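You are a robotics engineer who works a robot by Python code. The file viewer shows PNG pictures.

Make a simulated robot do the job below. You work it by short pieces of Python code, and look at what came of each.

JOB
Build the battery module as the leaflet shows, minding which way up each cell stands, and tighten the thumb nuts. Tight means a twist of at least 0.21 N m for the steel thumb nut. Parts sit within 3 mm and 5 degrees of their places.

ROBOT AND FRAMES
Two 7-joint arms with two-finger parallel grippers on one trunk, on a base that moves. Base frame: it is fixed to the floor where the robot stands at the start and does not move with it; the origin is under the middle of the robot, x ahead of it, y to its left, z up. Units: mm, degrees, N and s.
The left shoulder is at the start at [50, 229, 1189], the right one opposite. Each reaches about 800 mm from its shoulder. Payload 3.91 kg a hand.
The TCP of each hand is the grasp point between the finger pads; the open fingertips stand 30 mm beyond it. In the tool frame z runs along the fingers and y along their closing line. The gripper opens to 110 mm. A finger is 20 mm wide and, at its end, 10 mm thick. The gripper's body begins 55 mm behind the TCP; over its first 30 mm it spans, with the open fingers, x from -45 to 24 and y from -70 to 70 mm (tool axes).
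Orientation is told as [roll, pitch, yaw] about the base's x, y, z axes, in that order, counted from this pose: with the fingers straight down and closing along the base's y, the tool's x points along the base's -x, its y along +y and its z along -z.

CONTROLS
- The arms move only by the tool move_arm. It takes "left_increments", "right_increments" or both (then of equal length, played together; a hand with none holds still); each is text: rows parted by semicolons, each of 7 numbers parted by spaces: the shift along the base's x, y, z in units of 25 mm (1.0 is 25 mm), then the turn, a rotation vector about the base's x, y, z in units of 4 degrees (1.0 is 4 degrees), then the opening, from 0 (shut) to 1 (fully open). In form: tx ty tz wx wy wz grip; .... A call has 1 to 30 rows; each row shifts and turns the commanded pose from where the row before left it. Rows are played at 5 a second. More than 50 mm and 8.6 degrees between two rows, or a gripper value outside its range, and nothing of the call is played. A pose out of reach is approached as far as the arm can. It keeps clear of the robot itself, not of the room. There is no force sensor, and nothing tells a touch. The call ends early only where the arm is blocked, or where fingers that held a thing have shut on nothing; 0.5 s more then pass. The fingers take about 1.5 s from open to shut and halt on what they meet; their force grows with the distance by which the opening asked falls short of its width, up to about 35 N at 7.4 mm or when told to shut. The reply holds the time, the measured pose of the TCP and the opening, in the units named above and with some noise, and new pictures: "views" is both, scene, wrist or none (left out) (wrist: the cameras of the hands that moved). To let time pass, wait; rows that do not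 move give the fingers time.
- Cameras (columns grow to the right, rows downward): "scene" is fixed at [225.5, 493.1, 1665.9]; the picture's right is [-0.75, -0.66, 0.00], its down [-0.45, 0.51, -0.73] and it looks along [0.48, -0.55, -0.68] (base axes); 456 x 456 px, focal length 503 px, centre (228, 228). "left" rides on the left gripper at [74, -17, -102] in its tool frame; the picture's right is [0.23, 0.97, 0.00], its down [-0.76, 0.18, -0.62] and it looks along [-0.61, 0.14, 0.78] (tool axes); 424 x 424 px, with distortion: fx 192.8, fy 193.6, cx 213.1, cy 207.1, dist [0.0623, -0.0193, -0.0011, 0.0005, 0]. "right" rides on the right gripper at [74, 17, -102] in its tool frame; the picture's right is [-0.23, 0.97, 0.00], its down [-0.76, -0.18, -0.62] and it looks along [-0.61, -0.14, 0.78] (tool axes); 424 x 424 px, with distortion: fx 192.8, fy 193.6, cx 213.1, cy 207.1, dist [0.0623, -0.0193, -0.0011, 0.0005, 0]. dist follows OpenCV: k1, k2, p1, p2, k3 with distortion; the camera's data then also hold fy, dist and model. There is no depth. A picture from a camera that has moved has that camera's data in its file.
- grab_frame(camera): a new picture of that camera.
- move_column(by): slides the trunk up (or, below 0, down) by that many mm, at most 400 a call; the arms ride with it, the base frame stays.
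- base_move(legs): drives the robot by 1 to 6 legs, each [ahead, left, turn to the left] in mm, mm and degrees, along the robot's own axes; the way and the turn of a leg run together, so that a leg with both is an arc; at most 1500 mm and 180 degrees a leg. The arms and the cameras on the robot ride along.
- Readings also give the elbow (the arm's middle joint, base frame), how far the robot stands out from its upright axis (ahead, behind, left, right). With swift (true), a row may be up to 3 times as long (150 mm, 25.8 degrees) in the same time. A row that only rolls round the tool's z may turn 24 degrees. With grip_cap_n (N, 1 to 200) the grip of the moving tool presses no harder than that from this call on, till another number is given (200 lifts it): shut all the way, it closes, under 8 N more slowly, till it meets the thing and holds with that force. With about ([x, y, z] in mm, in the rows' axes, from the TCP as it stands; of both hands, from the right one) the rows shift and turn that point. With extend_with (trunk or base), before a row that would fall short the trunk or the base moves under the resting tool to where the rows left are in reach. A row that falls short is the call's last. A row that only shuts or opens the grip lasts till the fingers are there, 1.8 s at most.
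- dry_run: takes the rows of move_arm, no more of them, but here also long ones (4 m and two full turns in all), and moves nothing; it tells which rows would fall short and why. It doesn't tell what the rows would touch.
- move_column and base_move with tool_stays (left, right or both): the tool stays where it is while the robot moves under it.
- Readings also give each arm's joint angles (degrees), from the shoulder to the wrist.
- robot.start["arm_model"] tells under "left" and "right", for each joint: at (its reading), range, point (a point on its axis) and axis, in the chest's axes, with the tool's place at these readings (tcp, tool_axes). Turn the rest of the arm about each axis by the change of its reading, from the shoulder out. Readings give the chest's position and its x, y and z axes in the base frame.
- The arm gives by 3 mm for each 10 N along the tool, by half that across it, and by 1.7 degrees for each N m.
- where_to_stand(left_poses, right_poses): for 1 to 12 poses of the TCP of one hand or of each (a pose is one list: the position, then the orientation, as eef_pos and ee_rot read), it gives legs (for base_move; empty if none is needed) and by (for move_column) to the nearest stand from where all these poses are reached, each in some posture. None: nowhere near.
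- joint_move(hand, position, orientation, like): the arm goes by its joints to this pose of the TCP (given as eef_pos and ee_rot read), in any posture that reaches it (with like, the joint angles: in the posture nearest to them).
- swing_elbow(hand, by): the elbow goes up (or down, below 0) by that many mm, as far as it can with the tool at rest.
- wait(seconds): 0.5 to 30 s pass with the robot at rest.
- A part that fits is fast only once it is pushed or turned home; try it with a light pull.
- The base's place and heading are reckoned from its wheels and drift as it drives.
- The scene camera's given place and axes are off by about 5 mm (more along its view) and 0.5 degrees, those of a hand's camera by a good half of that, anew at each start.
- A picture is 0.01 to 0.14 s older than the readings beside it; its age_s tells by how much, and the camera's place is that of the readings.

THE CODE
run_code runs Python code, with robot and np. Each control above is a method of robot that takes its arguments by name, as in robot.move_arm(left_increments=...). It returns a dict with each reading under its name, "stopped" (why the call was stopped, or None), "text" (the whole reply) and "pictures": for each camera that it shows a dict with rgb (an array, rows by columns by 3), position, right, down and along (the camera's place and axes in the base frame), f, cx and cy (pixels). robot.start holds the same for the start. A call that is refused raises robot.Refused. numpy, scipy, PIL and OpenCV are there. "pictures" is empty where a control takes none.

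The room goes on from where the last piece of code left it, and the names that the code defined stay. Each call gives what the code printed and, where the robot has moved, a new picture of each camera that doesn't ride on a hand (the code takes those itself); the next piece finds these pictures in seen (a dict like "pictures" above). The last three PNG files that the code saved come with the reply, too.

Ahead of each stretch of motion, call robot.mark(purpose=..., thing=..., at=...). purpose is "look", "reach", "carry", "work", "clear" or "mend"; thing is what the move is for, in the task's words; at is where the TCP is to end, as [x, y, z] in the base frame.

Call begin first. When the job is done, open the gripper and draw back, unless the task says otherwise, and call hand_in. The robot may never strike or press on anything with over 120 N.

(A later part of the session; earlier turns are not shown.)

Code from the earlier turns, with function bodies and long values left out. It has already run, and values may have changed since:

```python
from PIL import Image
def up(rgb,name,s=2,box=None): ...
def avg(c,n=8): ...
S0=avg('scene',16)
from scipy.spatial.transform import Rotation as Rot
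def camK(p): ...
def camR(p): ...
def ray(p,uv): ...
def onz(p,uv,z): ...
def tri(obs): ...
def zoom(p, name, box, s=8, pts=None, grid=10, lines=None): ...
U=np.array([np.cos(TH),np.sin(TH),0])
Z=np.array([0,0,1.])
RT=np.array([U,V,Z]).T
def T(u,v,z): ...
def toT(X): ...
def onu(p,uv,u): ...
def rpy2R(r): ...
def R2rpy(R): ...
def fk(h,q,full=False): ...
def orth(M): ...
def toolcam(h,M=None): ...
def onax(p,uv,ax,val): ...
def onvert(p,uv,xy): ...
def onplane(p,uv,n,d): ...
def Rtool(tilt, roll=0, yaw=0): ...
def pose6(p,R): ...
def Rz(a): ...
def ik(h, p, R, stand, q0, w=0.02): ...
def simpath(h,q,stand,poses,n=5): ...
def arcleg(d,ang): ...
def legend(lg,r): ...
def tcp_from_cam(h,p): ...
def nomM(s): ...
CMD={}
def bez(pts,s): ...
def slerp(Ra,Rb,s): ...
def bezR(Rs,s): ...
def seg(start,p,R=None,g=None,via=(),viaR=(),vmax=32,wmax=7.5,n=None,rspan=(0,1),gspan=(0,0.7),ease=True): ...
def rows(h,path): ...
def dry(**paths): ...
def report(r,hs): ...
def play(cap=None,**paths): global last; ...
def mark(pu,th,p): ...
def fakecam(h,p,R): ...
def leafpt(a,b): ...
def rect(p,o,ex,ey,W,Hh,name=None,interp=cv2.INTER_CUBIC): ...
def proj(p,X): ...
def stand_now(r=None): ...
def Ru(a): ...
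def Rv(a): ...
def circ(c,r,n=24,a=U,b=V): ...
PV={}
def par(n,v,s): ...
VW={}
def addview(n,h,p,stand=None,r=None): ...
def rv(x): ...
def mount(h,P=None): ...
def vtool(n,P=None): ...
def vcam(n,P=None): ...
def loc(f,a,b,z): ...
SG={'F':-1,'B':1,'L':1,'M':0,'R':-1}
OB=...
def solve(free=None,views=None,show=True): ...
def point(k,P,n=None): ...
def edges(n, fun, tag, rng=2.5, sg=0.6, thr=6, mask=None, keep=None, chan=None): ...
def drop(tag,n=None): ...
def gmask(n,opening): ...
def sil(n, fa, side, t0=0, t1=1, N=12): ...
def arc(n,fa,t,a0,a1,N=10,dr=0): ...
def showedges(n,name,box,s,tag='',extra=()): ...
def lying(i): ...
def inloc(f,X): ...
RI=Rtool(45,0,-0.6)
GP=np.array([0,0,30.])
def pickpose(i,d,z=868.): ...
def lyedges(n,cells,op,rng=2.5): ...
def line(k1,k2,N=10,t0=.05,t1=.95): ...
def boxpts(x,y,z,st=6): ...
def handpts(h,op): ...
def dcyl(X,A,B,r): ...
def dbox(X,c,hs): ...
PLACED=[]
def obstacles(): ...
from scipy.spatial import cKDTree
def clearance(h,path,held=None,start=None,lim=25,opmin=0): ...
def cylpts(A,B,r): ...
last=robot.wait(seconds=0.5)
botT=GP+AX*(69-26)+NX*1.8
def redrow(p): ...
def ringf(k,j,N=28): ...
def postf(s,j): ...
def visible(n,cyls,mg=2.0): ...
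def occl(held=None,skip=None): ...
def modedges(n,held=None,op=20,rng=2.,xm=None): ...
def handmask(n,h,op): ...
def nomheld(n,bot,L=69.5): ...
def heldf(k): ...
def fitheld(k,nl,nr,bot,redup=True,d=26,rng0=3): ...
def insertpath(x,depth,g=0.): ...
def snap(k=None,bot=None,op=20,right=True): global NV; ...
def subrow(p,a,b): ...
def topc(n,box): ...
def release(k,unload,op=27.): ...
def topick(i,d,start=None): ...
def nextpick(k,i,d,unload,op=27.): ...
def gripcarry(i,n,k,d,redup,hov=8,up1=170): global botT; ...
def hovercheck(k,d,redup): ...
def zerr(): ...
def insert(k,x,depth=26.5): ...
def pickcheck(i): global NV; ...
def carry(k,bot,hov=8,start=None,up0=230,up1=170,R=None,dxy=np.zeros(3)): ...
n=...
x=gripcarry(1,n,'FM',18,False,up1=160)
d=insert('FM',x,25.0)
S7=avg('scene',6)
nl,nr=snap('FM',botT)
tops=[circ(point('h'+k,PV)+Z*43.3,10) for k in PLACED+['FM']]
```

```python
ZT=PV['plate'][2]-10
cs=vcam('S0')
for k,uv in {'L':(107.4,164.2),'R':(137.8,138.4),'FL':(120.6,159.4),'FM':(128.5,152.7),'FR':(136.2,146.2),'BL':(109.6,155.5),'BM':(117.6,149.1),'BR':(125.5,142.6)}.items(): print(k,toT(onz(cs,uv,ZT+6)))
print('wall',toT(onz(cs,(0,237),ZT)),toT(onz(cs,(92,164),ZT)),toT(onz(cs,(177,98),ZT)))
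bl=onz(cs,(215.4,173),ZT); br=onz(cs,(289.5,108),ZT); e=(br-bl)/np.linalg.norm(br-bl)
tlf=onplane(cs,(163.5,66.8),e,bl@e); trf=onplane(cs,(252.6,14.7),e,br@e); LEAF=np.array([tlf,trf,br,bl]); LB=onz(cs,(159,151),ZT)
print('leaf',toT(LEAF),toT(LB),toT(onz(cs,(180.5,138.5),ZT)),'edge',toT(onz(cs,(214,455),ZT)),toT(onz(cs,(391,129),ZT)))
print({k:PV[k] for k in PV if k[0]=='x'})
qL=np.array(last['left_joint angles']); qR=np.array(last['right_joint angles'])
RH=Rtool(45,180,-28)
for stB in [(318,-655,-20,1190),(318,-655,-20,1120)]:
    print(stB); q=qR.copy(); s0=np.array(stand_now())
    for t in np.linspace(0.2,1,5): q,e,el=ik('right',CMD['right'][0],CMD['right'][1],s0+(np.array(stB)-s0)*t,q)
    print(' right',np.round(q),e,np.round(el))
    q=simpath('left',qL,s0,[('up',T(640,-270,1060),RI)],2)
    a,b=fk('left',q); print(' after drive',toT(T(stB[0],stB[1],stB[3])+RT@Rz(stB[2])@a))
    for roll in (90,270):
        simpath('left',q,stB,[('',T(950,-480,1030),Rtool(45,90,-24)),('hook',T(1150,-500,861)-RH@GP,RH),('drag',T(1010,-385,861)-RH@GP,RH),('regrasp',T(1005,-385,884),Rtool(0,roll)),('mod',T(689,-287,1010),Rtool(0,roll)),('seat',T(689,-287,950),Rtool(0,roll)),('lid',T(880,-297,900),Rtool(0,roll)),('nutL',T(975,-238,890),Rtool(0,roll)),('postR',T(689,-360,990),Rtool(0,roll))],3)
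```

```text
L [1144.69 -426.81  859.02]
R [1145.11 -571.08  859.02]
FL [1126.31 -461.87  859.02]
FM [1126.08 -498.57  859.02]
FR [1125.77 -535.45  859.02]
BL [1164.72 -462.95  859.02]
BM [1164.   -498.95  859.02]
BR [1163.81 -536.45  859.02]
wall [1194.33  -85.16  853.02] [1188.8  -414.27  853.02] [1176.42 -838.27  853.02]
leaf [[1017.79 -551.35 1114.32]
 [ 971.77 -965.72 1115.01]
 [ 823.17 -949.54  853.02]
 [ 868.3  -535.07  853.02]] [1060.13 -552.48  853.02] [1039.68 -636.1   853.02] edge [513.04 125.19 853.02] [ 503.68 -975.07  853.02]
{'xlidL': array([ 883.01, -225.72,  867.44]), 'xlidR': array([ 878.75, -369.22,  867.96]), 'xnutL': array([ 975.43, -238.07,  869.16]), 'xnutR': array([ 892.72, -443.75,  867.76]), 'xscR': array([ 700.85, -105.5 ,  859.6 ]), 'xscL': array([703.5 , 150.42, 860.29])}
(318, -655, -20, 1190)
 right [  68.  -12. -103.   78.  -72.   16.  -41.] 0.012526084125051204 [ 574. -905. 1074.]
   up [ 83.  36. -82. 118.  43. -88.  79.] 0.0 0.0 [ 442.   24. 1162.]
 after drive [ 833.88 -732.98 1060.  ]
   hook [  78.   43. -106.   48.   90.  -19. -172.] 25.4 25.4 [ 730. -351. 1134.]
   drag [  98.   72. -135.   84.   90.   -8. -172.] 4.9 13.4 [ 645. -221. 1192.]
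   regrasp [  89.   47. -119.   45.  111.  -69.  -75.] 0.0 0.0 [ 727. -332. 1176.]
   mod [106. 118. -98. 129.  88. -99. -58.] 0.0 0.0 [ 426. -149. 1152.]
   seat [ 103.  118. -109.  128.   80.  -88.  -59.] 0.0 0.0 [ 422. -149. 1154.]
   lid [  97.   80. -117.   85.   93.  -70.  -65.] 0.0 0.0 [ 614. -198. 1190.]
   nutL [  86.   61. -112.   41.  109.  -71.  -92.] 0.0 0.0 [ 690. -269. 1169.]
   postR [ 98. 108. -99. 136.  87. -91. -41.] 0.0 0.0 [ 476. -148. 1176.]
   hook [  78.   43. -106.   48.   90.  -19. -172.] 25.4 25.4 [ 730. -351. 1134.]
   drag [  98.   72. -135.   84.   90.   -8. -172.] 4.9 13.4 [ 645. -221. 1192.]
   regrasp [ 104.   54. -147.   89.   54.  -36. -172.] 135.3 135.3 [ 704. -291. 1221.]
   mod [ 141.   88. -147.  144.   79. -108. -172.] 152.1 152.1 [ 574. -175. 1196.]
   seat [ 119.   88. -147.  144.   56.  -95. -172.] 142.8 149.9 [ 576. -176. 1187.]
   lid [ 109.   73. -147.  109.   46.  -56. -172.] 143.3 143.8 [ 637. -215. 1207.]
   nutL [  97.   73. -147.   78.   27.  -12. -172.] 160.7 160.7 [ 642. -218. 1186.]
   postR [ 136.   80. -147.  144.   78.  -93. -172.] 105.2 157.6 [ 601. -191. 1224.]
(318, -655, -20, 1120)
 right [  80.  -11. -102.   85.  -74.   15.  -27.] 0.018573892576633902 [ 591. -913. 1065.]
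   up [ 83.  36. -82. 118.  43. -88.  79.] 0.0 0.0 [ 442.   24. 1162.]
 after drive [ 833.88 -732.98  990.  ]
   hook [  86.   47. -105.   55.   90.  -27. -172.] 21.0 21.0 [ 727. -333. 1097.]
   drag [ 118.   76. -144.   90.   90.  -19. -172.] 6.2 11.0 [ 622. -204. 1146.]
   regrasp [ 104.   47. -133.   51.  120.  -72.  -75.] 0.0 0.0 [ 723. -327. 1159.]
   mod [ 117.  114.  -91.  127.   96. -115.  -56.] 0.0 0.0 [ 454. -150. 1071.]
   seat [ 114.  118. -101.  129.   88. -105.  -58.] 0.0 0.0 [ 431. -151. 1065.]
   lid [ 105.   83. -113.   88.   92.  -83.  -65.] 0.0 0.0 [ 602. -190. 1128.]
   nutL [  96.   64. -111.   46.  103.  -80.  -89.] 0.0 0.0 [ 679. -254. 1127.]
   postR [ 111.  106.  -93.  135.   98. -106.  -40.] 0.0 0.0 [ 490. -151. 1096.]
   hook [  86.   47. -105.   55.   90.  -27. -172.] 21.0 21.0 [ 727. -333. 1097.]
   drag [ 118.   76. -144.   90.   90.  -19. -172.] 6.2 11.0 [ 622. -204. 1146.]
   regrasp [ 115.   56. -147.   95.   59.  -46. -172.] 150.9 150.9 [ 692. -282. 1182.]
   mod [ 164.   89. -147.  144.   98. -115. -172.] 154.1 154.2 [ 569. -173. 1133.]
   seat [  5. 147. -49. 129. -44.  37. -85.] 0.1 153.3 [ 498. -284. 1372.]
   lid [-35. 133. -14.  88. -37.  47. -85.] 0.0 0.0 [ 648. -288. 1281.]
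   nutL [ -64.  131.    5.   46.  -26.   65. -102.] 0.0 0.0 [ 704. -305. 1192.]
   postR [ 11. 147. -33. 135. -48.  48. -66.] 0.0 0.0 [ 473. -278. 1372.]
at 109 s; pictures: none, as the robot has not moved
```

```python
zoom(S7,'a.png',(300,280,456,456),6)
print([toT(onz(cs,uv,z))-[129,-369,0] for uv,z in [((375,440),150),((375,440),300),((405,355),300),((405,355),450)]])
RH=Rtool(45,180,0)
for stB in [(332,-530,-12,1190),(332,-530,-12,1140),(325,-560,-17,1190)]:
    print(stB); q=qR.copy(); s0=np.array(stand_now())
    for t in np.linspace(0.2,1,5): q,e,el=ik('right',CMD['right'][0],CMD['right'][1],s0+(np.array(stB)-s0)*t,q)
    print(' right',np.round(q),e,np.round(el))
    q=simpath('left',qL,s0,[('',T(630,-287,1030),RI)],2)
    a,b=fk('left',q); print(' after drive',toT(T(stB[0],stB[1],stB[3])+RT@Rz(stB[2])@a))
    roll=90
    simpath('left',q,stB,[('',T(950,-450,1030),Rtool(45,90,-10)),('hook',T(1133,-430,861)-RH@GP,RH),('drag',T(985,-316,861)-RH@GP,RH),('regrasp',T(995,-385,884),Rtool(0,roll)),('mod',T(689,-287,1010),Rtool(0,roll)),('seat',T(689,-287,950),Rtool(0,roll)),('lid',T(880,-297,900),Rtool(0,roll)),('nutL',T(975,-238,890),Rtool(0,roll)),('postR',T(689,-360,990),Rtool(0,roll))],3)
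```

```text
[array([121.09, -24.8 , 150.  ]), array([129.89,  55.55, 300.  ]), array([ 118.77, -254.03,  300.  ]), array([ 128.79, -139.61,  450.  ])]
(332, -530, -12, 1190)
 right [  71.   20. -104.  104.  -78.   12.  -38.] 0.03566065049345766 [ 590. -906. 1087.]
 after drive [ 840.54 -550.1  1030.  ]
   hook [  82.   18. -119.   40.   66.  -32. -117.] 0.0 0.0 [ 735. -302. 1139.]
   drag [  88.   55. -119.   96.   29.  -45.  -89.] 0.0 0.0 [ 666. -117. 1172.]
   regrasp [ 80.  26. -94.  43.  90. -78. -61.] 0.0 0.0 [ 729. -259. 1138.]
   mod [ 92.  85. -90. 137.  92. -91. -26.] 0.0 0.0 [ 539.  -26. 1192.]
   seat [ 84.  84. -96. 136.  81. -82. -26.] 0.0 0.0 [ 543.  -28. 1183.]
   lid [ 81.  58. -96.  89.  85. -77. -46.] 0.0 0.0 [ 657. -108. 1160.]
   nutL [ 80.  46. -93.  53.  91. -77. -70.] 0.0 0.0 [ 693. -159. 1147.]
   postR [ 89.  69. -91. 136.  88. -89. -10.] 0.0 0.0 [ 616.  -68. 1186.]
(332, -530, -12, 1140)
 right [  81.   20. -106.  109.  -79.   10.  -27.] 0.034191741114876904 [ 603. -910. 1088.]
 after drive [ 840.54 -550.1   980.  ]
   hook [  87.   22. -114.   48.   64.  -38. -118.] 0.0 0.0 [ 736. -281. 1116.]
   drag [  93.   58. -117.  101.   36.  -49.  -96.] 0.0 0.0 [ 656. -104. 1141.]
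   regrasp [ 85.  28. -95.  48.  92. -82. -59.] 0.0 0.0 [ 731. -248. 1116.]
   mod [101.  84. -87. 135. 101. -99. -26.] 0.0 0.0 [ 544.  -28. 1151.]
   seat [ 94.  85. -94. 137.  90. -90. -26.] 0.0 0.0 [ 539.  -26. 1142.]
   lid [ 88.  59. -96.  91.  89. -82. -46.] 0.0 0.0 [ 654. -103. 1131.]
   nutL [ 86.  48. -95.  57.  92. -82. -69.] 0.0 0.0 [ 690. -150. 1122.]
   postR [ 98.  68. -90. 136.  98. -93. -10.] 0.0 0.0 [ 616.  -69. 1159.]
(325, -560, -17, 1190)
 right [  72.    8. -105.   95.  -67.   13.  -47.] 0.012168900359552674 [ 578. -903. 1088.]
 after drive [ 829.85 -624.34 1030.  ]
   hook [  84.   30. -120.   50.   61.  -31. -111.] 0.0 0.0 [ 743. -300. 1153.]
   drag [  88.   67. -120.   98.   28.  -41.  -91.] 0.0 0.0 [ 653. -131. 1175.]
   regrasp [ 81.  39. -98.  51.  93. -75. -61.] 0.0 0.0 [ 732. -259. 1148.]
   mod [ 94.  99. -91. 137.  92. -92. -35.] 0.0 0.0 [ 503.  -51. 1188.]
   seat [ 87.  98. -99. 136.  81. -81. -34.] 0.0 0.0 [ 507.  -52. 1188.]
   lid [  83.   68. -100.   91.   87.  -74.  -50.] 0.0 0.0 [ 647. -125. 1172.]
   nutL [ 81.  56. -97.  55.  94. -75. -74.] 0.0 0.0 [ 691. -176. 1157.]
   postR [ 90.  84. -93. 139.  88. -88. -17.] 0.0 0.0 [ 582.  -79. 1189.]
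at 109 s; pictures: a.png
```

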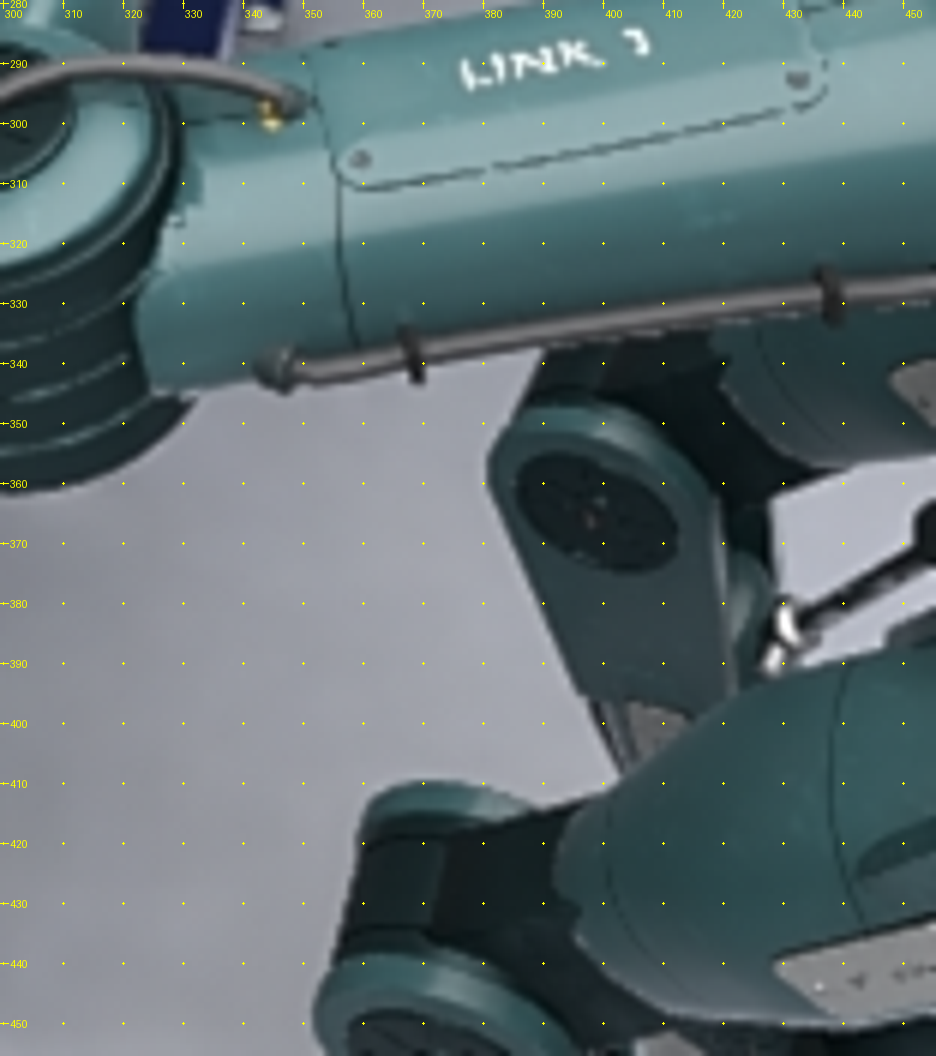

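```python
stA=stand_now(); stB=(332,-532,-12,1190)
def xfer(p,R,s0,s1):
    Q=Rz(s1[2]-s0[2]); return T(s1[0],s1[1],0)+Q@(p-T(s0[0],s0[1],0)),Q@R
pA,RA=xfer(T(1045,-400,1005)-RH@GP,RH,stB,stA); print(toT(pA))
p0=CMD['left'][0]; rl=[[p0,RI,25.],[p0+T(-3,0,8),RI,25.],[p0+T(-9,0,26),RI,25.],[p0+T(-12,0,48),RI,25.]]
PLACED.append('FM')
pp=seg(rl[-1],pA,RA,g=54.,via=[rl[-1][0]+T(-5,10,90)],viaR=[Rtool(45,90,6)],rspan=(.05,1),wmax=8.5,gspan=(.25,.8))
clearance('left',pp,start=rl[-1],lim=40)
mark('clear','cell',rl[-1][0]); play(left=rl)
if 'every row' in dry(left=pp)['text']:
    mark('reach','spacer',pp[-1][0]); play(left=pp)
    x_,y_,hd_=last['robot x, y, heading']; g=T(stB[0],stB[1],0)-[x_,y_,0]
    leg=arcleg(Rz(-hd_)@g,13.7+stB[2]-hd_); print(leg)
    Lw=avg('left',12); addview('L20','left',Lw,None,last); up(Lw['rgb'],'a.png',2.4)
```

```text
[ 779.39 -101.54 1026.21]
rows 22 {('fing', 'FL'): (32.0, 0), ('fing', 'FR'): (32.1, 0), ('fing', 'FM'): (31.6, 0), ('fing', 'postL'): (35.3, 13)}
left t 111.0 uvz [ 634.03 -286.31  986.5 ] err [0.49 0.76 1.8 ] rot err [0.07 0.1  0.07] open 24.9 q [76.3, 33.2, -88.0, 116.0, 32.6, -84.8, 84.7] elbow [ 446.   10. 1126.] chest [211.1, -327.6, 1189.4]
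{'left': 22} every row is in reach
left t 115.9 uvz [ 779.97 -101.   1027.7 ] err [0.58 0.54 1.49] rot err [0.01 0.31 0.02] open 53.8 q [108.1, 40.0, -122.6, 87.1, 58.9, -50.4, -103.0] elbow [ 421.   44. 1259.] chest [212.5, -328.4, 1190.3]
[219.77176598274926, -138.38901995164193, -11.600000000000001]
at 116 s; pictures: scene, a.png
```

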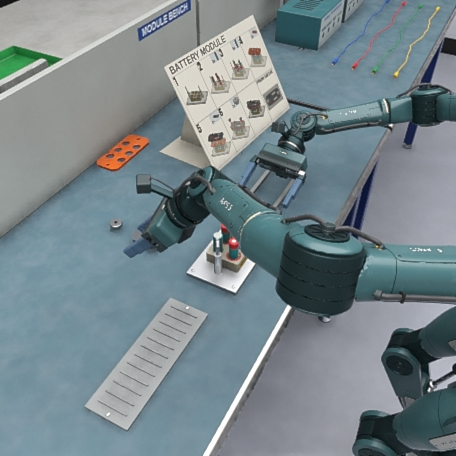

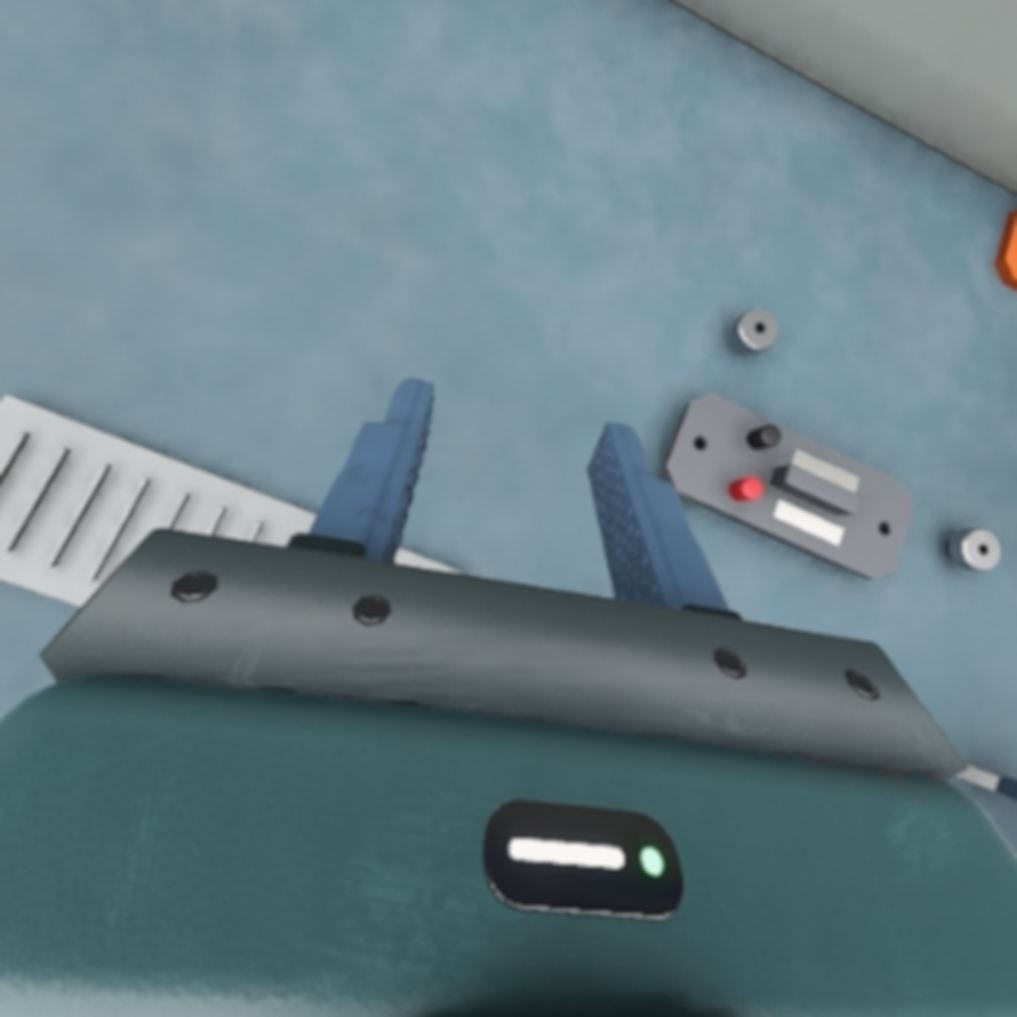

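```python
mark('reach','spacer',T(1045,-400,1005)-RH@GP)
r=robot.base_move(legs=[leg],tool_stays='right'); last=r; print(r['text']); print(stand_now())
LB1=avg('left',20); RB1=avg('right',10); SB1=avg('scene',4)
for h,p in (('left',LB1),('right',RB1)):
    a,b=tcp_from_cam(h,p); print(h,toT(a),toT(last[h+'_eef_pos']),toT(last[h+'_elbow']))
up(LB1['rgb'],'a.png',2.4); up(RB1['rgb'],'b.png',2)
```

```text
t: 121.6
left_eef_pos: [1092.5, -148.3, 1028.5]
left_ee_rot: [0.0, 44.9, -166.0]
left_opening: 53.8
left_joint angles: [108.2, 39.9, -122.6, 87.1, 59.0, -50.5, -102.9]
left_elbow: [727.4, -18.1, 1255.2]
right_eef_pos: [776.8, -284.4, 927.3]
right_ee_rot: [0.4, 66.2, -80.6]
right_opening: 109.9
right_joint angles: [72.7, 18.8, -105.7, 103.7, -74.2, 10.3, -40.1]
right_elbow: [792.8, -743.0, 1095.9]
trunk travel left (down, up): [-409.0, 94.0]
robot x, y, heading: [451.7, -442.4, 1.8]
stands out: [685.0, 295.0, 489.0, 370.0]
chest position: [452.3, -441.5, 1189.7]
chest axes: [[0.9996, 0.0297, -0.0004], [-0.0297, 0.9996, 0.0004], [0.0004, -0.0004, 1.0]]
(np.float64(334.8676254869647), np.float64(-536.0608299444401), np.float64(-11.998135084283337), np.float64(1189.7))
left [1026.26 -402.44 1027.75] [1026.29 -402.83 1028.5 ] [ 702.42 -189.86 1255.2 ]
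right [ 688.44 -460.25  927.06] [ 687.34 -460.28  927.3 ] [ 594.27 -909.63 1095.9 ]
at 122 s; pictures: scene, a.png, b.png
```

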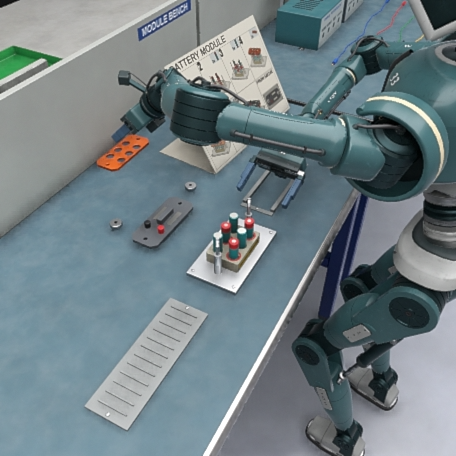

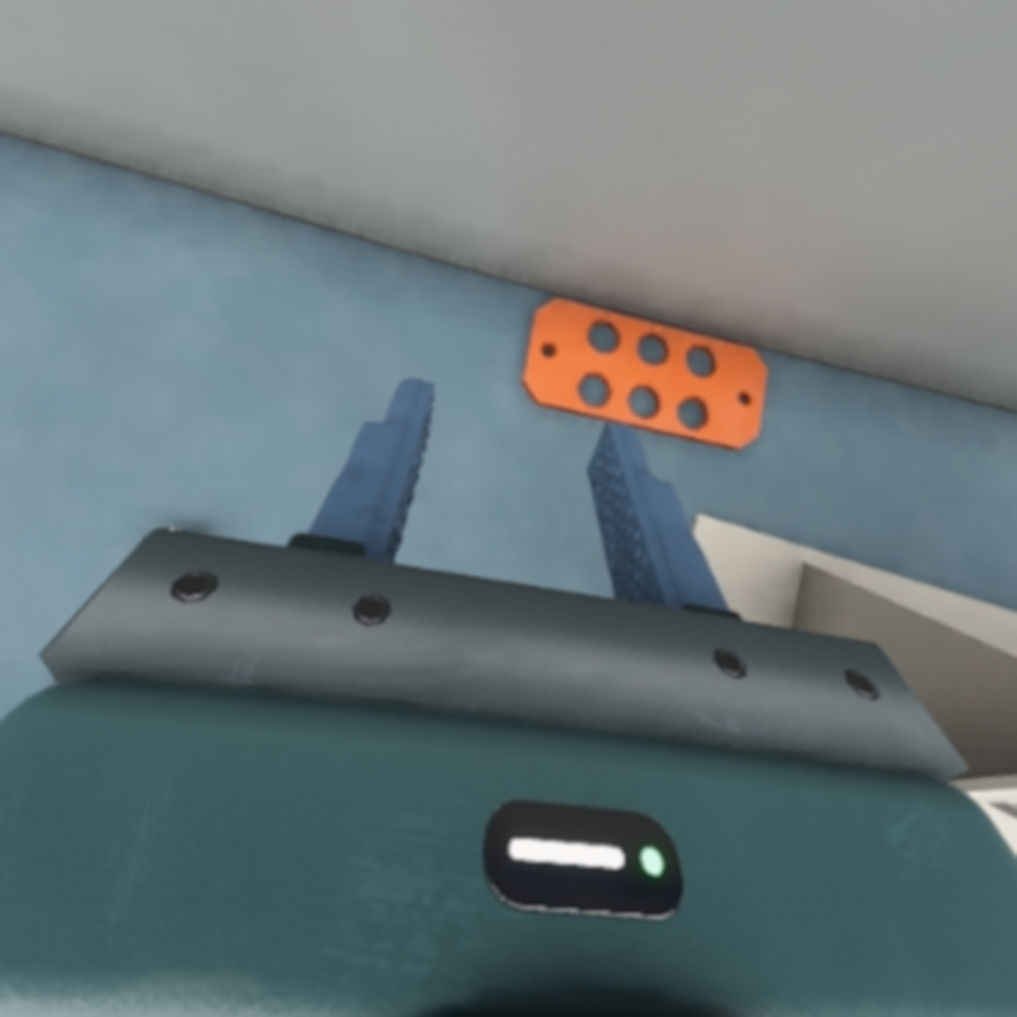

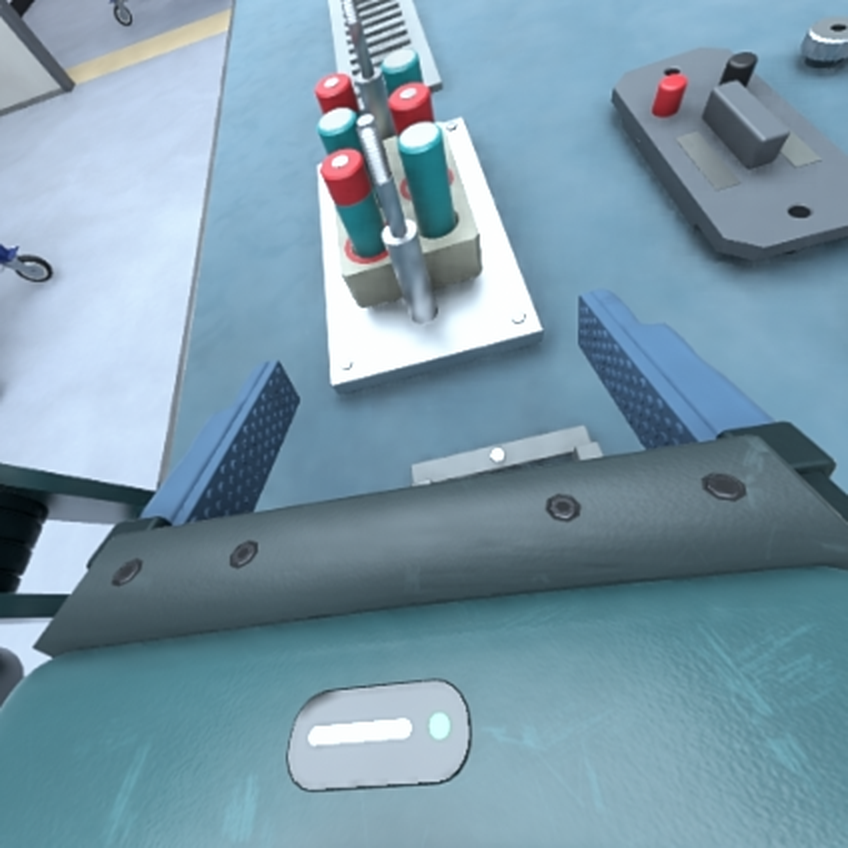

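```python
par('stB',[-3,3,0],[6,6,.6])
addview('RB1','right',RB1,'stB',last); addview('LB1','left',LB1,'stB',last)
par('sp',[1145,-499,0],[10,10,3]); par('spd',[40,90,14,11.3,5],[4,4,5,2,2]); par('spz',[ZT+6],3)
def spP(P,pose): 
    x=P[pose]
    if len(x)==3: return lambda a,b,dz=0: loc(x,a,b,P['spz'][0]+dz)
    R=RT@rv([x[4],x[5],0])@Rz(x[2]); c=T(x[0],x[1],x[3])
    return lambda a,b,dz=0: c+np.stack(np.broadcast_arrays(np.asarray(a,float),b,dz),-1)@R.T
def spcurves(pose,dims='spd',cells=True):
    C={}; t=np.linspace(-1,1,14); t2=np.linspace(-1,1,6); an=np.linspace(0,2*np.pi,16,endpoint=False); t3=np.linspace(.25,.75,3)
    for s in (-1,1):
        C['long',s]=lambda P,s=s:spP(P,pose)(s*P[dims][0],t*(P[dims][1]-P[dims][2]-4))
        C['end',s]=lambda P,s=s:spP(P,pose)(t2*(P[dims][0]-P[dims][2]-4),s*P[dims][1])
        C['ph',s]=lambda P,s=s:spP(P,pose)(P[dims][4]*np.cos(an),s*P['post'][0]+P[dims][4]*np.sin(an))
        for s2 in (-1,1): C['ch',s,s2]=lambda P,s=s,s2=s2:spP(P,pose)(s*(P[dims][0]-P[dims][2]*t3),s2*(P[dims][1]-P[dims][2]*(1-t3)))
        if cells:
            for j in (-1,0,1): C['h',s,j]=lambda P,s=s,j=j:spP(P,pose)(s*P['holes'][0]+P[dims][3]*np.cos(an),j*P['holes'][1]+P[dims][3]*np.sin(an))
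    return C
def spedges(n,pose,op,rng,th=6.,xm=None,vis=None):
    # the outline of the orange area: top rim where it is the silhouette, else the bottom rim
    drop('sp',n); m=None if VW[n]['h']=='scene' else gmask(n,op); o=vcam(n)['position']; cen=spP(PV,pose)(0,0)
    if xm is not None: m=xm if m is None else m|xm
    for k,f in spcurves(pose).items():
        X=f(PV)
        if k[0] in ('h','ph'): nrm=X.mean(0)-X
        else:
            nrm=np.cross(X[-1]-X[0],Z); nrm=np.tile(nrm*np.sign(nrm@(X[0]-cen)),(len(X),1))
        face=((o-X)*nrm).sum(1)>0
        edges(n,lambda P,f=f,face=face:f(P)-face[:,None]*Z*P['spt'][0],'sp',min(rng,2) if k[0]=='ph' else rng,mask=m,chan=[1,-.3,-.7],thr=10,keep=vis)
par('spt',[6.],1.5)
def plateedges(n,op,rng,xm=None,vis=None):
    drop('plate',n); m=gmask(n,op)
    if xm is not None: m=m|xm
    for a_,b_ in (('pFL','pFR'),('pBL','pBR'),('pFR','pBR'),('pFL','pBL')):
        if VW[n]['h']=='right' and b_=='pBL': continue
        edges(n,line(a_,b_,10),'plate',rng,mask=m,keep=vis or visible(n,occl()),thr=15)
for n in ('R3','R6'): plateedges(n,110,1.5,vis=visible(n,[postf(s,j)(PV) for s in 'LR' for j in (0,1)]))
for rg in (4,2,1.5):
    modedges('RB1',None,110,rg); plateedges('RB1',110,rg); solve(['stB','nRB1'],['RB1'],show=False)
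print(PV['stB'],PV['nRB1'])
for rg in (4,2,1.5):
    spedges('LB1','sp',54,rg); solve(['sp'] if rg==4 else ['sp','spd'],['LB1'],show=False)
print(PV['sp'],PV['spd'])
spedges('S0','sp',0,1.5); solve(['stB','nRB1','nLB1','sp','spd','spz','spt'],['LB1','RB1','S0'])
showedges('LB1','a.png',(205,110,335,200),9,'sp'); showedges('RB1','b.png',(140,0,290,200),5)
```

```text
[-3.59  5.46  0.15] [-0.    0.02 -0.13  0.01 -0.14  0.01]
[1143.72 -498.99   -0.52] [36.12 89.12 15.37 11.47  5.02]
stB [-3.246, 5.478, 0.21] +- [0.6  0.62 0.1 ]
nRB1 [-0.404, -0.042, -0.107, 0.008, -0.138, -0.013] +- [0.5  0.51 0.38 0.11 0.09 0.1 ]
nLB1 [0.402, 0.063, 0.362, 0.024, -0.101, 0.05] +- [0.5  0.52 0.48 0.11 0.1  0.11]
sp [1144.674, -498.098, -0.357] +- [0.69 0.8  0.18]
spd [36.764, 86.713, 13.416, 10.968, 4.506] +- [0.25 1.14 1.21 0.15 0.22]
spz [859.3142] +- [0.71]
spt [3.3722] +- [0.46]
at 122 s; pictures: a.png, b.png
```

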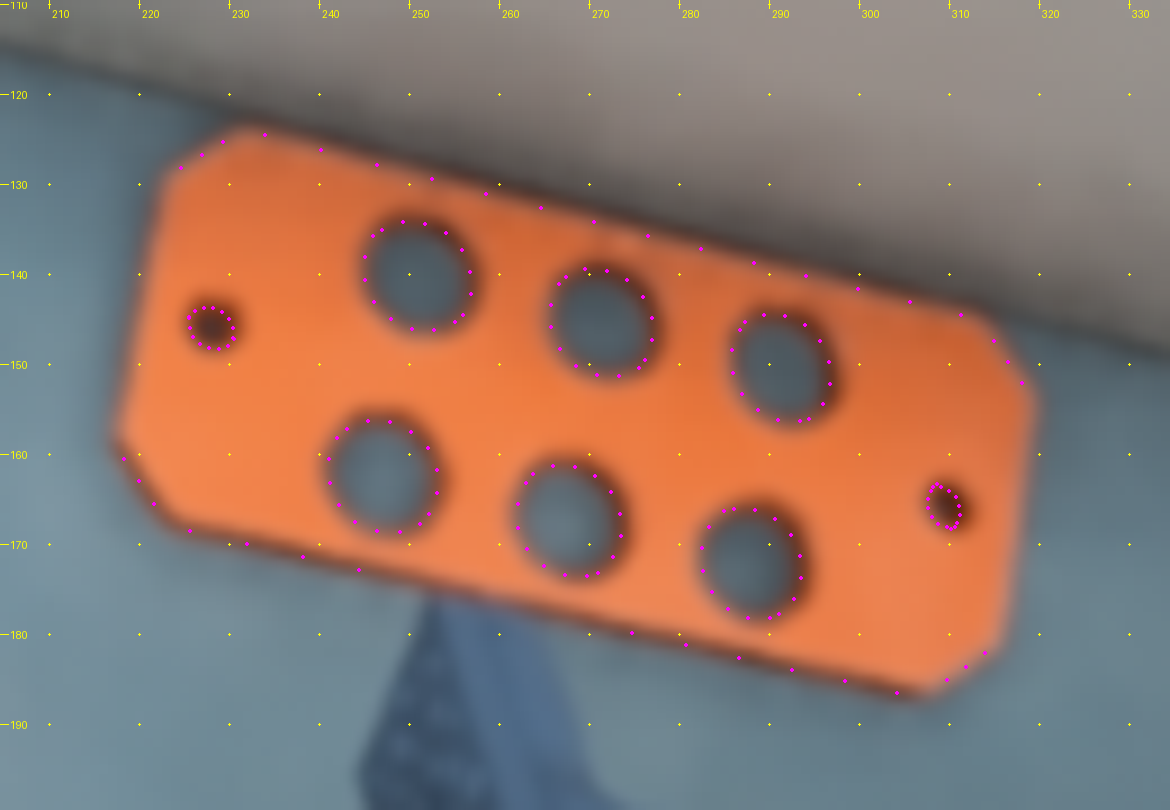

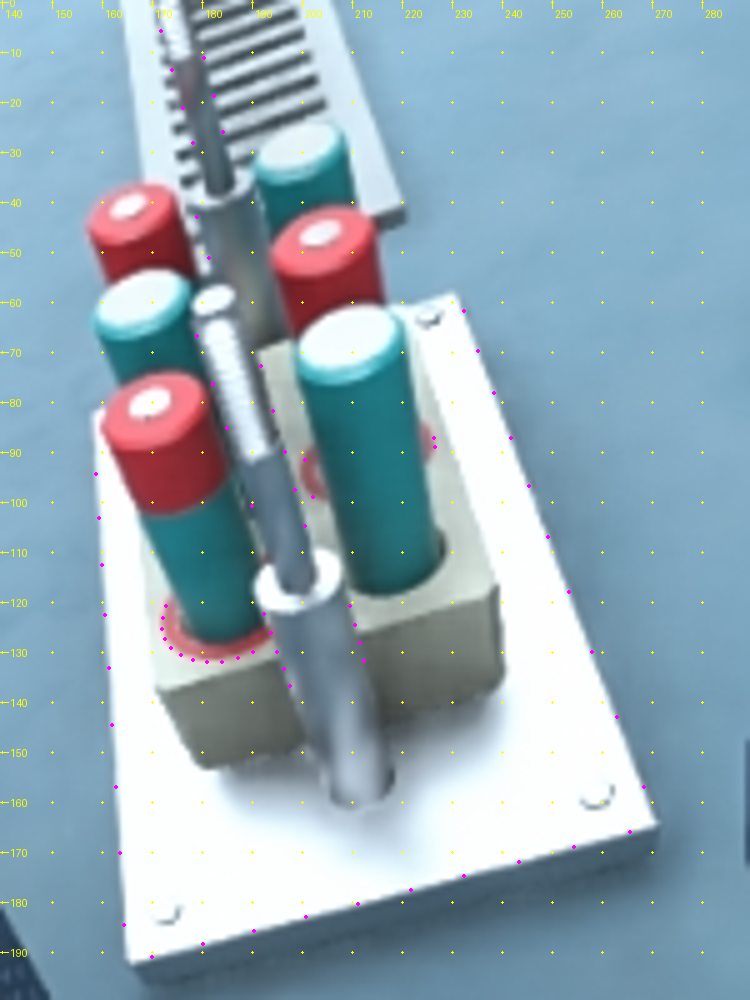

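```python
def w2o(p,R=None):
    s=PV['stB']; Q=rv([0,0,s[2]]); c=T(700,-287,0); q=Q.T@(np.array(p)-c-[s[0],s[1],0])+c
    return q if R is None else (q,Q.T@R)
def o2w(p,R=None):
    s=PV['stB']; Q=rv([0,0,s[2]]); c=T(700,-287,0); q=Q@(np.array(p)-c)+c+[s[0],s[1],0]
    return q if R is None else (q,Q@R)
def rows(h,path):
    a=w2o(*CMD[h][:2]); out=[]
    for x in path:
        b=w2o(*x[:2]); dp=(b[0]-a[0])/25; w=np.degrees(Rot.from_matrix(b[1]@a[1].T).as_rotvec())/4
        out.append(' '.join('%.5f'%v for v in [*dp,*w,np.clip(x[2]/110,0,1)])); a=b
    return '; '.join(out)
def mark(pu,th,p): robot.mark(purpose=pu,thing=th,at=[float(x) for x in w2o(p)])
def meas(h,r=None):
    r=r or last; return o2w(r[h+'_eef_pos'],rpy2R(r[h+'_ee_rot']))
def report(r,hs):
    for h in hs:
        p,R=meas(h,r)
        print(h,'t',r['t'],'uvz',toT(p),'err',toT(p-CMD[h][0]),'rot err',toT(np.degrees(Rot.from_matrix(R@CMD[h][1].T).as_rotvec())),'open',r[h+'_opening'],'q',r[h+'_joint angles'],'elbow',np.round(toT(r[h+'_elbow'])),'chest',r['chest position'][2])
    if r['stopped']: print('STOPPED',r['stopped'])
    for l in r['text'].split('\n'):
        if 'reach' in l or 'block' in l or 'short' in l: print('!!',l)
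a,b=vtool('LB1'); CMD['left']=[a,b,54.]; a,b=vtool('RB1'); CMD['right']=[a,b,110.]
RH=Rtool(45,180,-0.4)
nL=np.cross(LEAF[3]-LEAF[0],LEAF[1]-LEAF[0])
lp=np.array([leafpt(a,b) for a in np.linspace(0,1,80) for b in np.linspace(0,1,60)]); ltree=cKDTree(lp)
EXTRA={'leaflet':lambda X:ltree.query(X,distance_upper_bound=100)[0],'wall':lambda X:1186-X@U,
 'lid':lambda X:np.minimum(dbox(X,[881,-297,861],[41,88,8]),dbox(X,[881,-290,870],[28,45,18])),
 'nutL':lambda X:dcyl(X,T(*PV['xnutL'][:2],853),T(*PV['xnutL'][:2],869),13),'nutR':lambda X:dcyl(X,T(*PV['xnutR'][:2],853),T(*PV['xnutR'][:2],869),13)}
def hookpose(z): return loc(PV['sp'],-19.2+7.07,66.4,z)-RH@GP
p=hookpose(886); pp=seg(CMD['left'],p,RH,g=49.,via=[p+T(-15,5,70)],vmax=28)
clearance('left',pp+[[hookpose(862.4),RH,49.]],lim=70); dry(left=pp+[[hookpose(862.4),RH,49.]])
mark('reach','spacer',p); play(left=pp)
addview('LB2','left',avg('left',20),'stB',last)
for rg in (4,2,1.5):
    spedges('LB2','sp',49,rg); solve(['nLB2'],['LB2'],show=False)
spedges('LB1','sp',54,1.5)
solve(['nLB1','nLB2','sp','spd','spz','spt'],['LB1','LB2','S0'])
a,b=vtool('LB2'); print('true-cmd',toT(a-CMD['left'][0]),'tip in spacer',inloc(PV['sp'],a+b@GP))
showedges('LB2','a.png',(160,100,400,260),5,'sp')
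```

```text
rows 8 {('body', 'leaflet'): (53.0, 7), ('fing', 'wall'): (45.7, 6), ('fing', 'table'): (3.3, 7), ('cam', 'wall'): (65.1, 7), ('body', 'table'): (38.7, 7)}
{'left': 8} every row is in reach
left t 123.4 uvz [1110.11 -432.85  905.9 ] err [-1.64 -1.38 -1.31] rot err [-0.07  0.1   0.04] open 48.9 q [85.5, 19.6, -118.5, 44.9, 65.6, -34.4, -116.6] elbow [ 740. -295. 1157.] chest 1189.7
nLB1 [0.656, -0.514, 0.191, -0.016, -0.089, -0.004] +- [0.42 0.41 0.46 0.1  0.09 0.1 ]
nLB2 [0.417, 2.16, -0.327, 0.088, 0.005, 0.105] +- [0.39 0.36 0.41 0.11 0.11 0.11]
sp [1144.757, -499.14, -0.392] +- [0.4  0.43 0.14]
spd [36.637, 86.136, 12.972, 11.053, 4.528] +- [0.17 0.33 0.45 0.13 0.21]
spz [858.9148] +- [0.44]
spt [3.3509] +- [0.41]
true-cmd [ 0.12  1.01 -1.81] tip in spacer [-12.18  68.49 884.16]
at 123 s; pictures: scene, a.png
```

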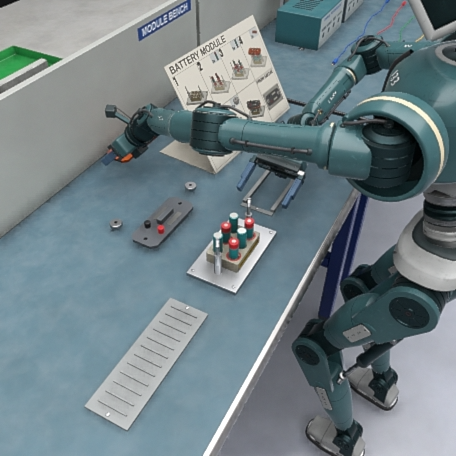

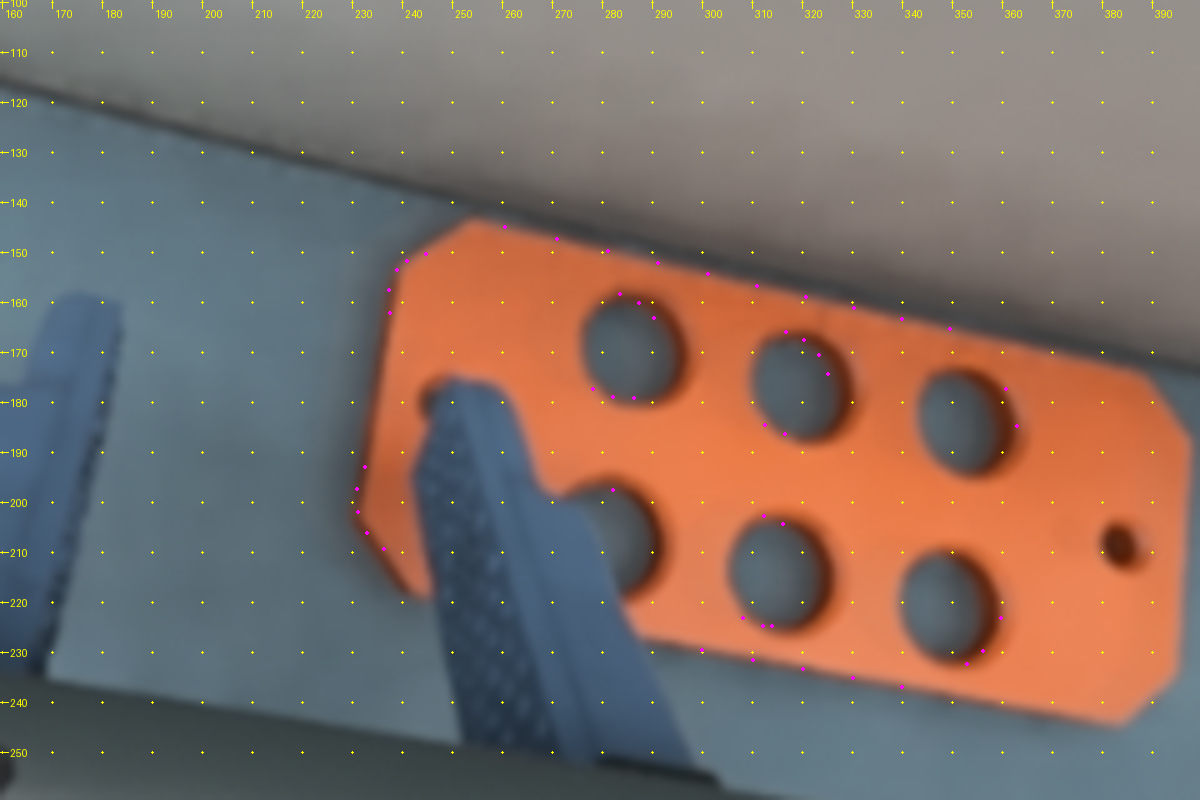

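```python
_point2=point
def point(k,P,n=None):
    if k[0]=='o':
        f=spP(P,k[1]); j=k[2]
        return f(0,SG[j[1]]*P['post'][0],-1) if j[0]=='P' else f(SG[j[0]]*P['holes'][0],SG[j[1]]*P['holes'][1],-1)
    return _point2(k,P,n)
drop('sp')
OB['LB2']={('o','sp',k):v for k,v in {'BL':(286.5,169.5),'BM':(319.9,177),'BR':(353.1,184.1),'FM':(315.7,214.3),'FR':(349.6,221.2),'PR':(383.4,208.5)}.items()}
OB['LB1']={('o','sp',k):v for k,v in {'BL':(251.3,139.8),'BM':(271.8,145.2),'BR':(292,150.3),'FL':(247.2,162),'FM':(268.1,167.1),'FR':(288.5,171.8),'PL':(228.3,145.6),'PR':(310.1,165.7)}.items()}
OB['S0'].update({('o','sp',k):v for k,v in {'PL':(107.4,164.2),'PR':(137.8,138.4),'FL':(120.6,159.4),'FM':(128.5,152.7),'FR':(136.2,146.2),'BL':(109.6,155.5),'BM':(117.6,149.1),'BR':(125.5,142.6)}.items()})
PV['nLB2'][:]=0; PV['nLB1'][:]=0; par('spz',[861],6)
for k in OB['LB2']: print(k,toT(tri([(vcam(n),OB[n][k]) for n in ('LB1','LB2')])[0]),toT(tri([(vcam(n),OB[n][k]) for n in ('S0','LB2')])[0]),toT(onz(vcam('LB2'),OB['LB2'][k],860)),toT(onz(vcam('LB1'),OB['LB1'][k],860)))
solve(['nLB1','nLB2','sp','spz'],['LB1','LB2'])
for n in ('LB1','LB2','S0'):
    ks=[k for k in OB[n] if k[0]=='o']; print(n,(proj(vcam(n),[point(k,PV,n) for k in ks])-np.array([OB[n][k] for k in ks])).T)
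print(toT(tcp_from_cam('left',VW['LB2']['p'])[0]),toT(last['left_eef_pos']),last['robot x, y, heading'],last['chest position'],last['chest axes'])
```

```text
('o', 'sp', 'BL') [1098.94 -427.26  995.29] [1182.89 -505.71  832.68] [1161.75 -504.17  860.  ] [1162.44 -461.69  860.  ]
('o', 'sp', 'BM') [1112.45 -457.65  965.77] [1171.35 -529.58  849.78] [1161.25 -539.69  860.  ] [1161.87 -497.74  860.  ]
('o', 'sp', 'BR') [1121.38 -490.79  946.12] [1157.86 -546.44  869.72] [1160.99 -576.1   860.  ] [1161.51 -534.05  860.  ]
('o', 'sp', 'FM') [1100.33 -470.62  942.23] [1129.26 -522.64  857.28] [1123.73 -539.41  860.  ] [1124.02 -497.28  860.  ]
('o', 'sp', 'FR') [1103.28 -501.17  931.18] [1123.26 -547.62  868.05] [1123.14 -575.69  860.  ] [1123.91 -533.41  860.  ]
('o', 'sp', 'PR') [1117.42 -529.7   926.72] [1134.75 -568.86  878.77] [1142.29 -611.75  860.  ] [1142.52 -569.86  860.  ]
nLB1 [-1.884, -1.066, -0.319, -0.154, 0.284, -0.231] +- [0.49 0.54 0.54 0.12 0.11 0.11]
nLB2 [1.904, 1.068, 0.311, 0.03, -0.086, 0.127] +- [0.49 0.54 0.55 0.12 0.12 0.12]
sp [1138.348, -498.247, -0.759] +- [0.6  0.89 0.24]
spz [862.0201] +- [1.41]
LB1 [[-0.12  0.1   0.15 -0.05  0.04  0.15 -0.54  0.26]
 [ 0.04 -0.03 -0.02  0.52  0.48  0.64  0.11  0.44]]
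LB2 [[-40.97 -38.68 -37.46 -40.03 -38.59 -36.32]
 [ -2.76  -2.16  -1.61  -0.27  -0.12   0.14]]
S0 [[1.27 2.02 1.86 1.81 1.71 1.69 1.66 1.47]
 [0.11 0.17 0.06 0.16 0.28 0.16 0.08 0.32]]
[1113.1  -439.7   905.56] [1111.4  -440.45  905.9 ] [451.6, -442.4, 1.8] [451.9, -441.2, 1189.7] [[0.9996, 0.0297, 0.0], [-0.0297, 0.9996, 0.0001], [0.0, -0.0001, 1.0]]
at 123 s; pictures: none, as the robot has not moved
```

```python
SB2=avg('scene',6)
ims=[]
for p in (S0,SB1,SB2):
    c=dict(cs,rgb=p['rgb']); zoom(c,'t.png',(80,100,180,190),5); ims.append(np.array(Image.open('t.png')))
Image.fromarray(np.concatenate(ims,1)).save('a.png')
Lc=avg('left',8); up(Lc['rgb'],'b.png',2.4)
import os; os.remove('t.png')
```

```text
at 123 s; pictures: a.png, b.png
```

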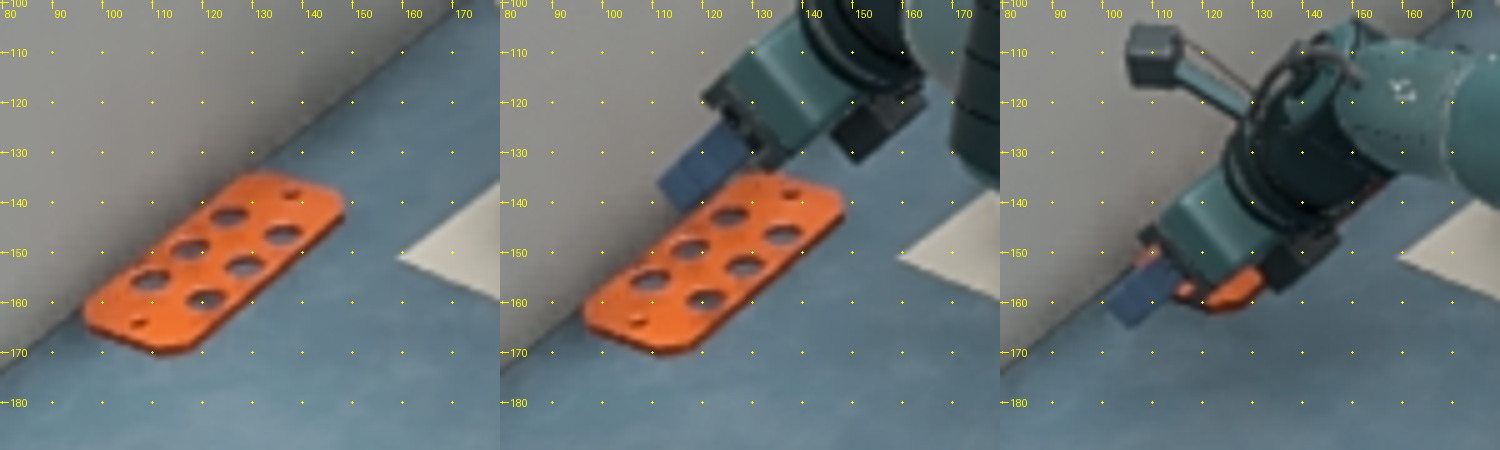

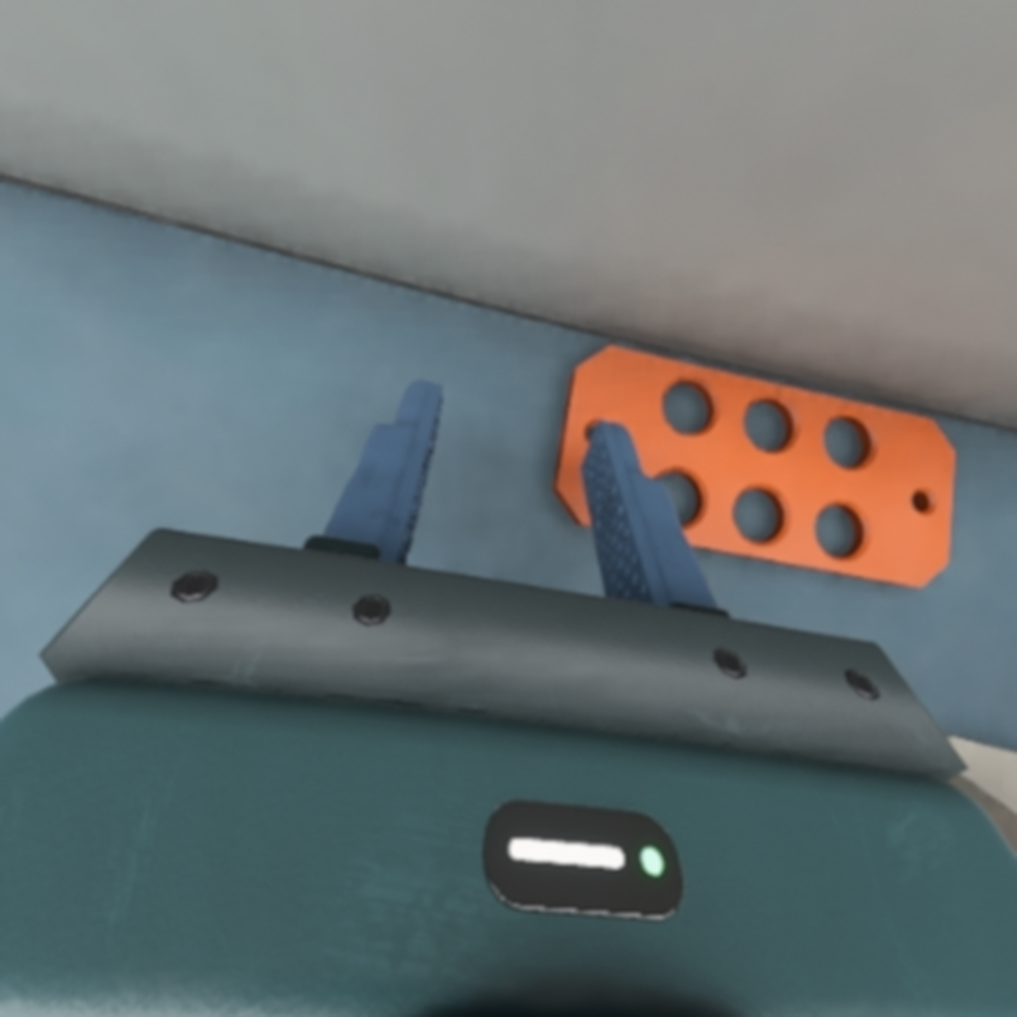

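```python
par('sp2',[1143,-540,-.4],[10,10,3]); par('sp',[1144,-498,-.4],[10,10,3]); par('spd',[37,86.7,13.4,11.1,4.5],[2,2,3,1,1]); par('spt',[6.],1.5); par('spz',[859.5],3)
OB['LB2']={('o','sp2',k[2]):v for k,v in OB['LB2'].items()}
PV['nLB2'][:]=0; PV['nLB1'][:]=0
solve(['nLB1','nLB2','sp','sp2','spz'],['LB1','LB2','S0'])
for rg in (2,1.5):
    spedges('LB2','sp2',49,rg); solve(['nLB2','sp2','spd','spt'],['LB2'],show=rg==1.5)
a,b=vtool('LB2'); print('true-cmd',toT(a-CMD['left'][0]),'tip in spacer',inloc(PV['sp2'],a+b@GP))
showedges('LB2','a.png',(160,100,400,260),5,'sp')
CMD['left'][0]=a.copy()
HY=-7.; RH=Rtool(45,180,HY)
def hookpose(z,pose='sp2'): return loc(PV[pose],-19.2,36.2,z)+Rz(HY)@T(7.07,30.0,0)-RH@GP
p=hookpose(878); pp=seg(CMD['left'],p,RH,vmax=14,wmax=3)
clearance('left',pp+[[hookpose(862.4),RH,49.]],lim=70); d=dry(left=pp+[[hookpose(862.4),RH,49.]])
stn=stand_now(); q=simpath('left',np.array(last['left_joint angles']),stn,[('hook',*w2o(hookpose(862.4),RH))])
ps=fk('left',q,True)[2]; W=o2w(T(stn[0],stn[1],stn[3])+RT@Rz(stn[2])@ps[5]); E=o2w(T(stn[0],stn[1],stn[3])+RT@Rz(stn[2])@ps[3])
print('wrist',toT(W),ltree.query([W+(E-W)*t for t in (0,.1,.2,.4)])[0])
zoom(SB2,'b.png',(95,85,215,175),9)
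```

```text
nLB1 [0.404, -0.054, 0.256, -0.014, -0.087, 0.027] +- [0.47 0.45 0.5  0.11 0.1  0.11]
nLB2 [0.001, 0.002, 0.252, -0.016, -0.008, 0.0] +- [0.55 0.55 0.5  0.11 0.12 0.12]
sp [1144.307, -498.268, -0.488] +- [0.62 0.66 0.25]
sp2 [1142.721, -540.466, -0.356] +- [0.66 0.75 0.27]
spz [860.3884] +- [0.62]
nLB2 [-0.002, 0.004, 1.259, -0.012, -0.104, 0.0] +- [0.55 0.55 0.39 0.09 0.11 0.12]
sp2 [1143.403, -541.529, -0.449] +- [0.62 0.62 0.16]
spd [36.566, 85.956, 12.027, 11.649, 4.718] +- [0.15 0.27 0.35 0.12 0.27]
spt [5.2834] +- [0.33]
true-cmd [-0.79 -0.99 -0.23] tip in spacer [-12.09 108.78 885.78]
rows 6 {('fing', 'table'): (3.3, 5), ('fing', 'wall'): (39.6, 5), ('body', 'table'): (38.7, 5), ('body', 'leaflet'): (29.2, 4), ('cam', 'wall'): (63.2, 5)}
{'left': 6} every row is in reach
   hook [  80.   13. -116.   34.   72.  -30. -129.] 0.0 0.0 [ 736. -334. 1131.]
wrist [ 980.8  -457.26 1018.01] [ 89.83 101.92 120.34 167.47]
at 123 s; pictures: scene, a.png, b.png
```

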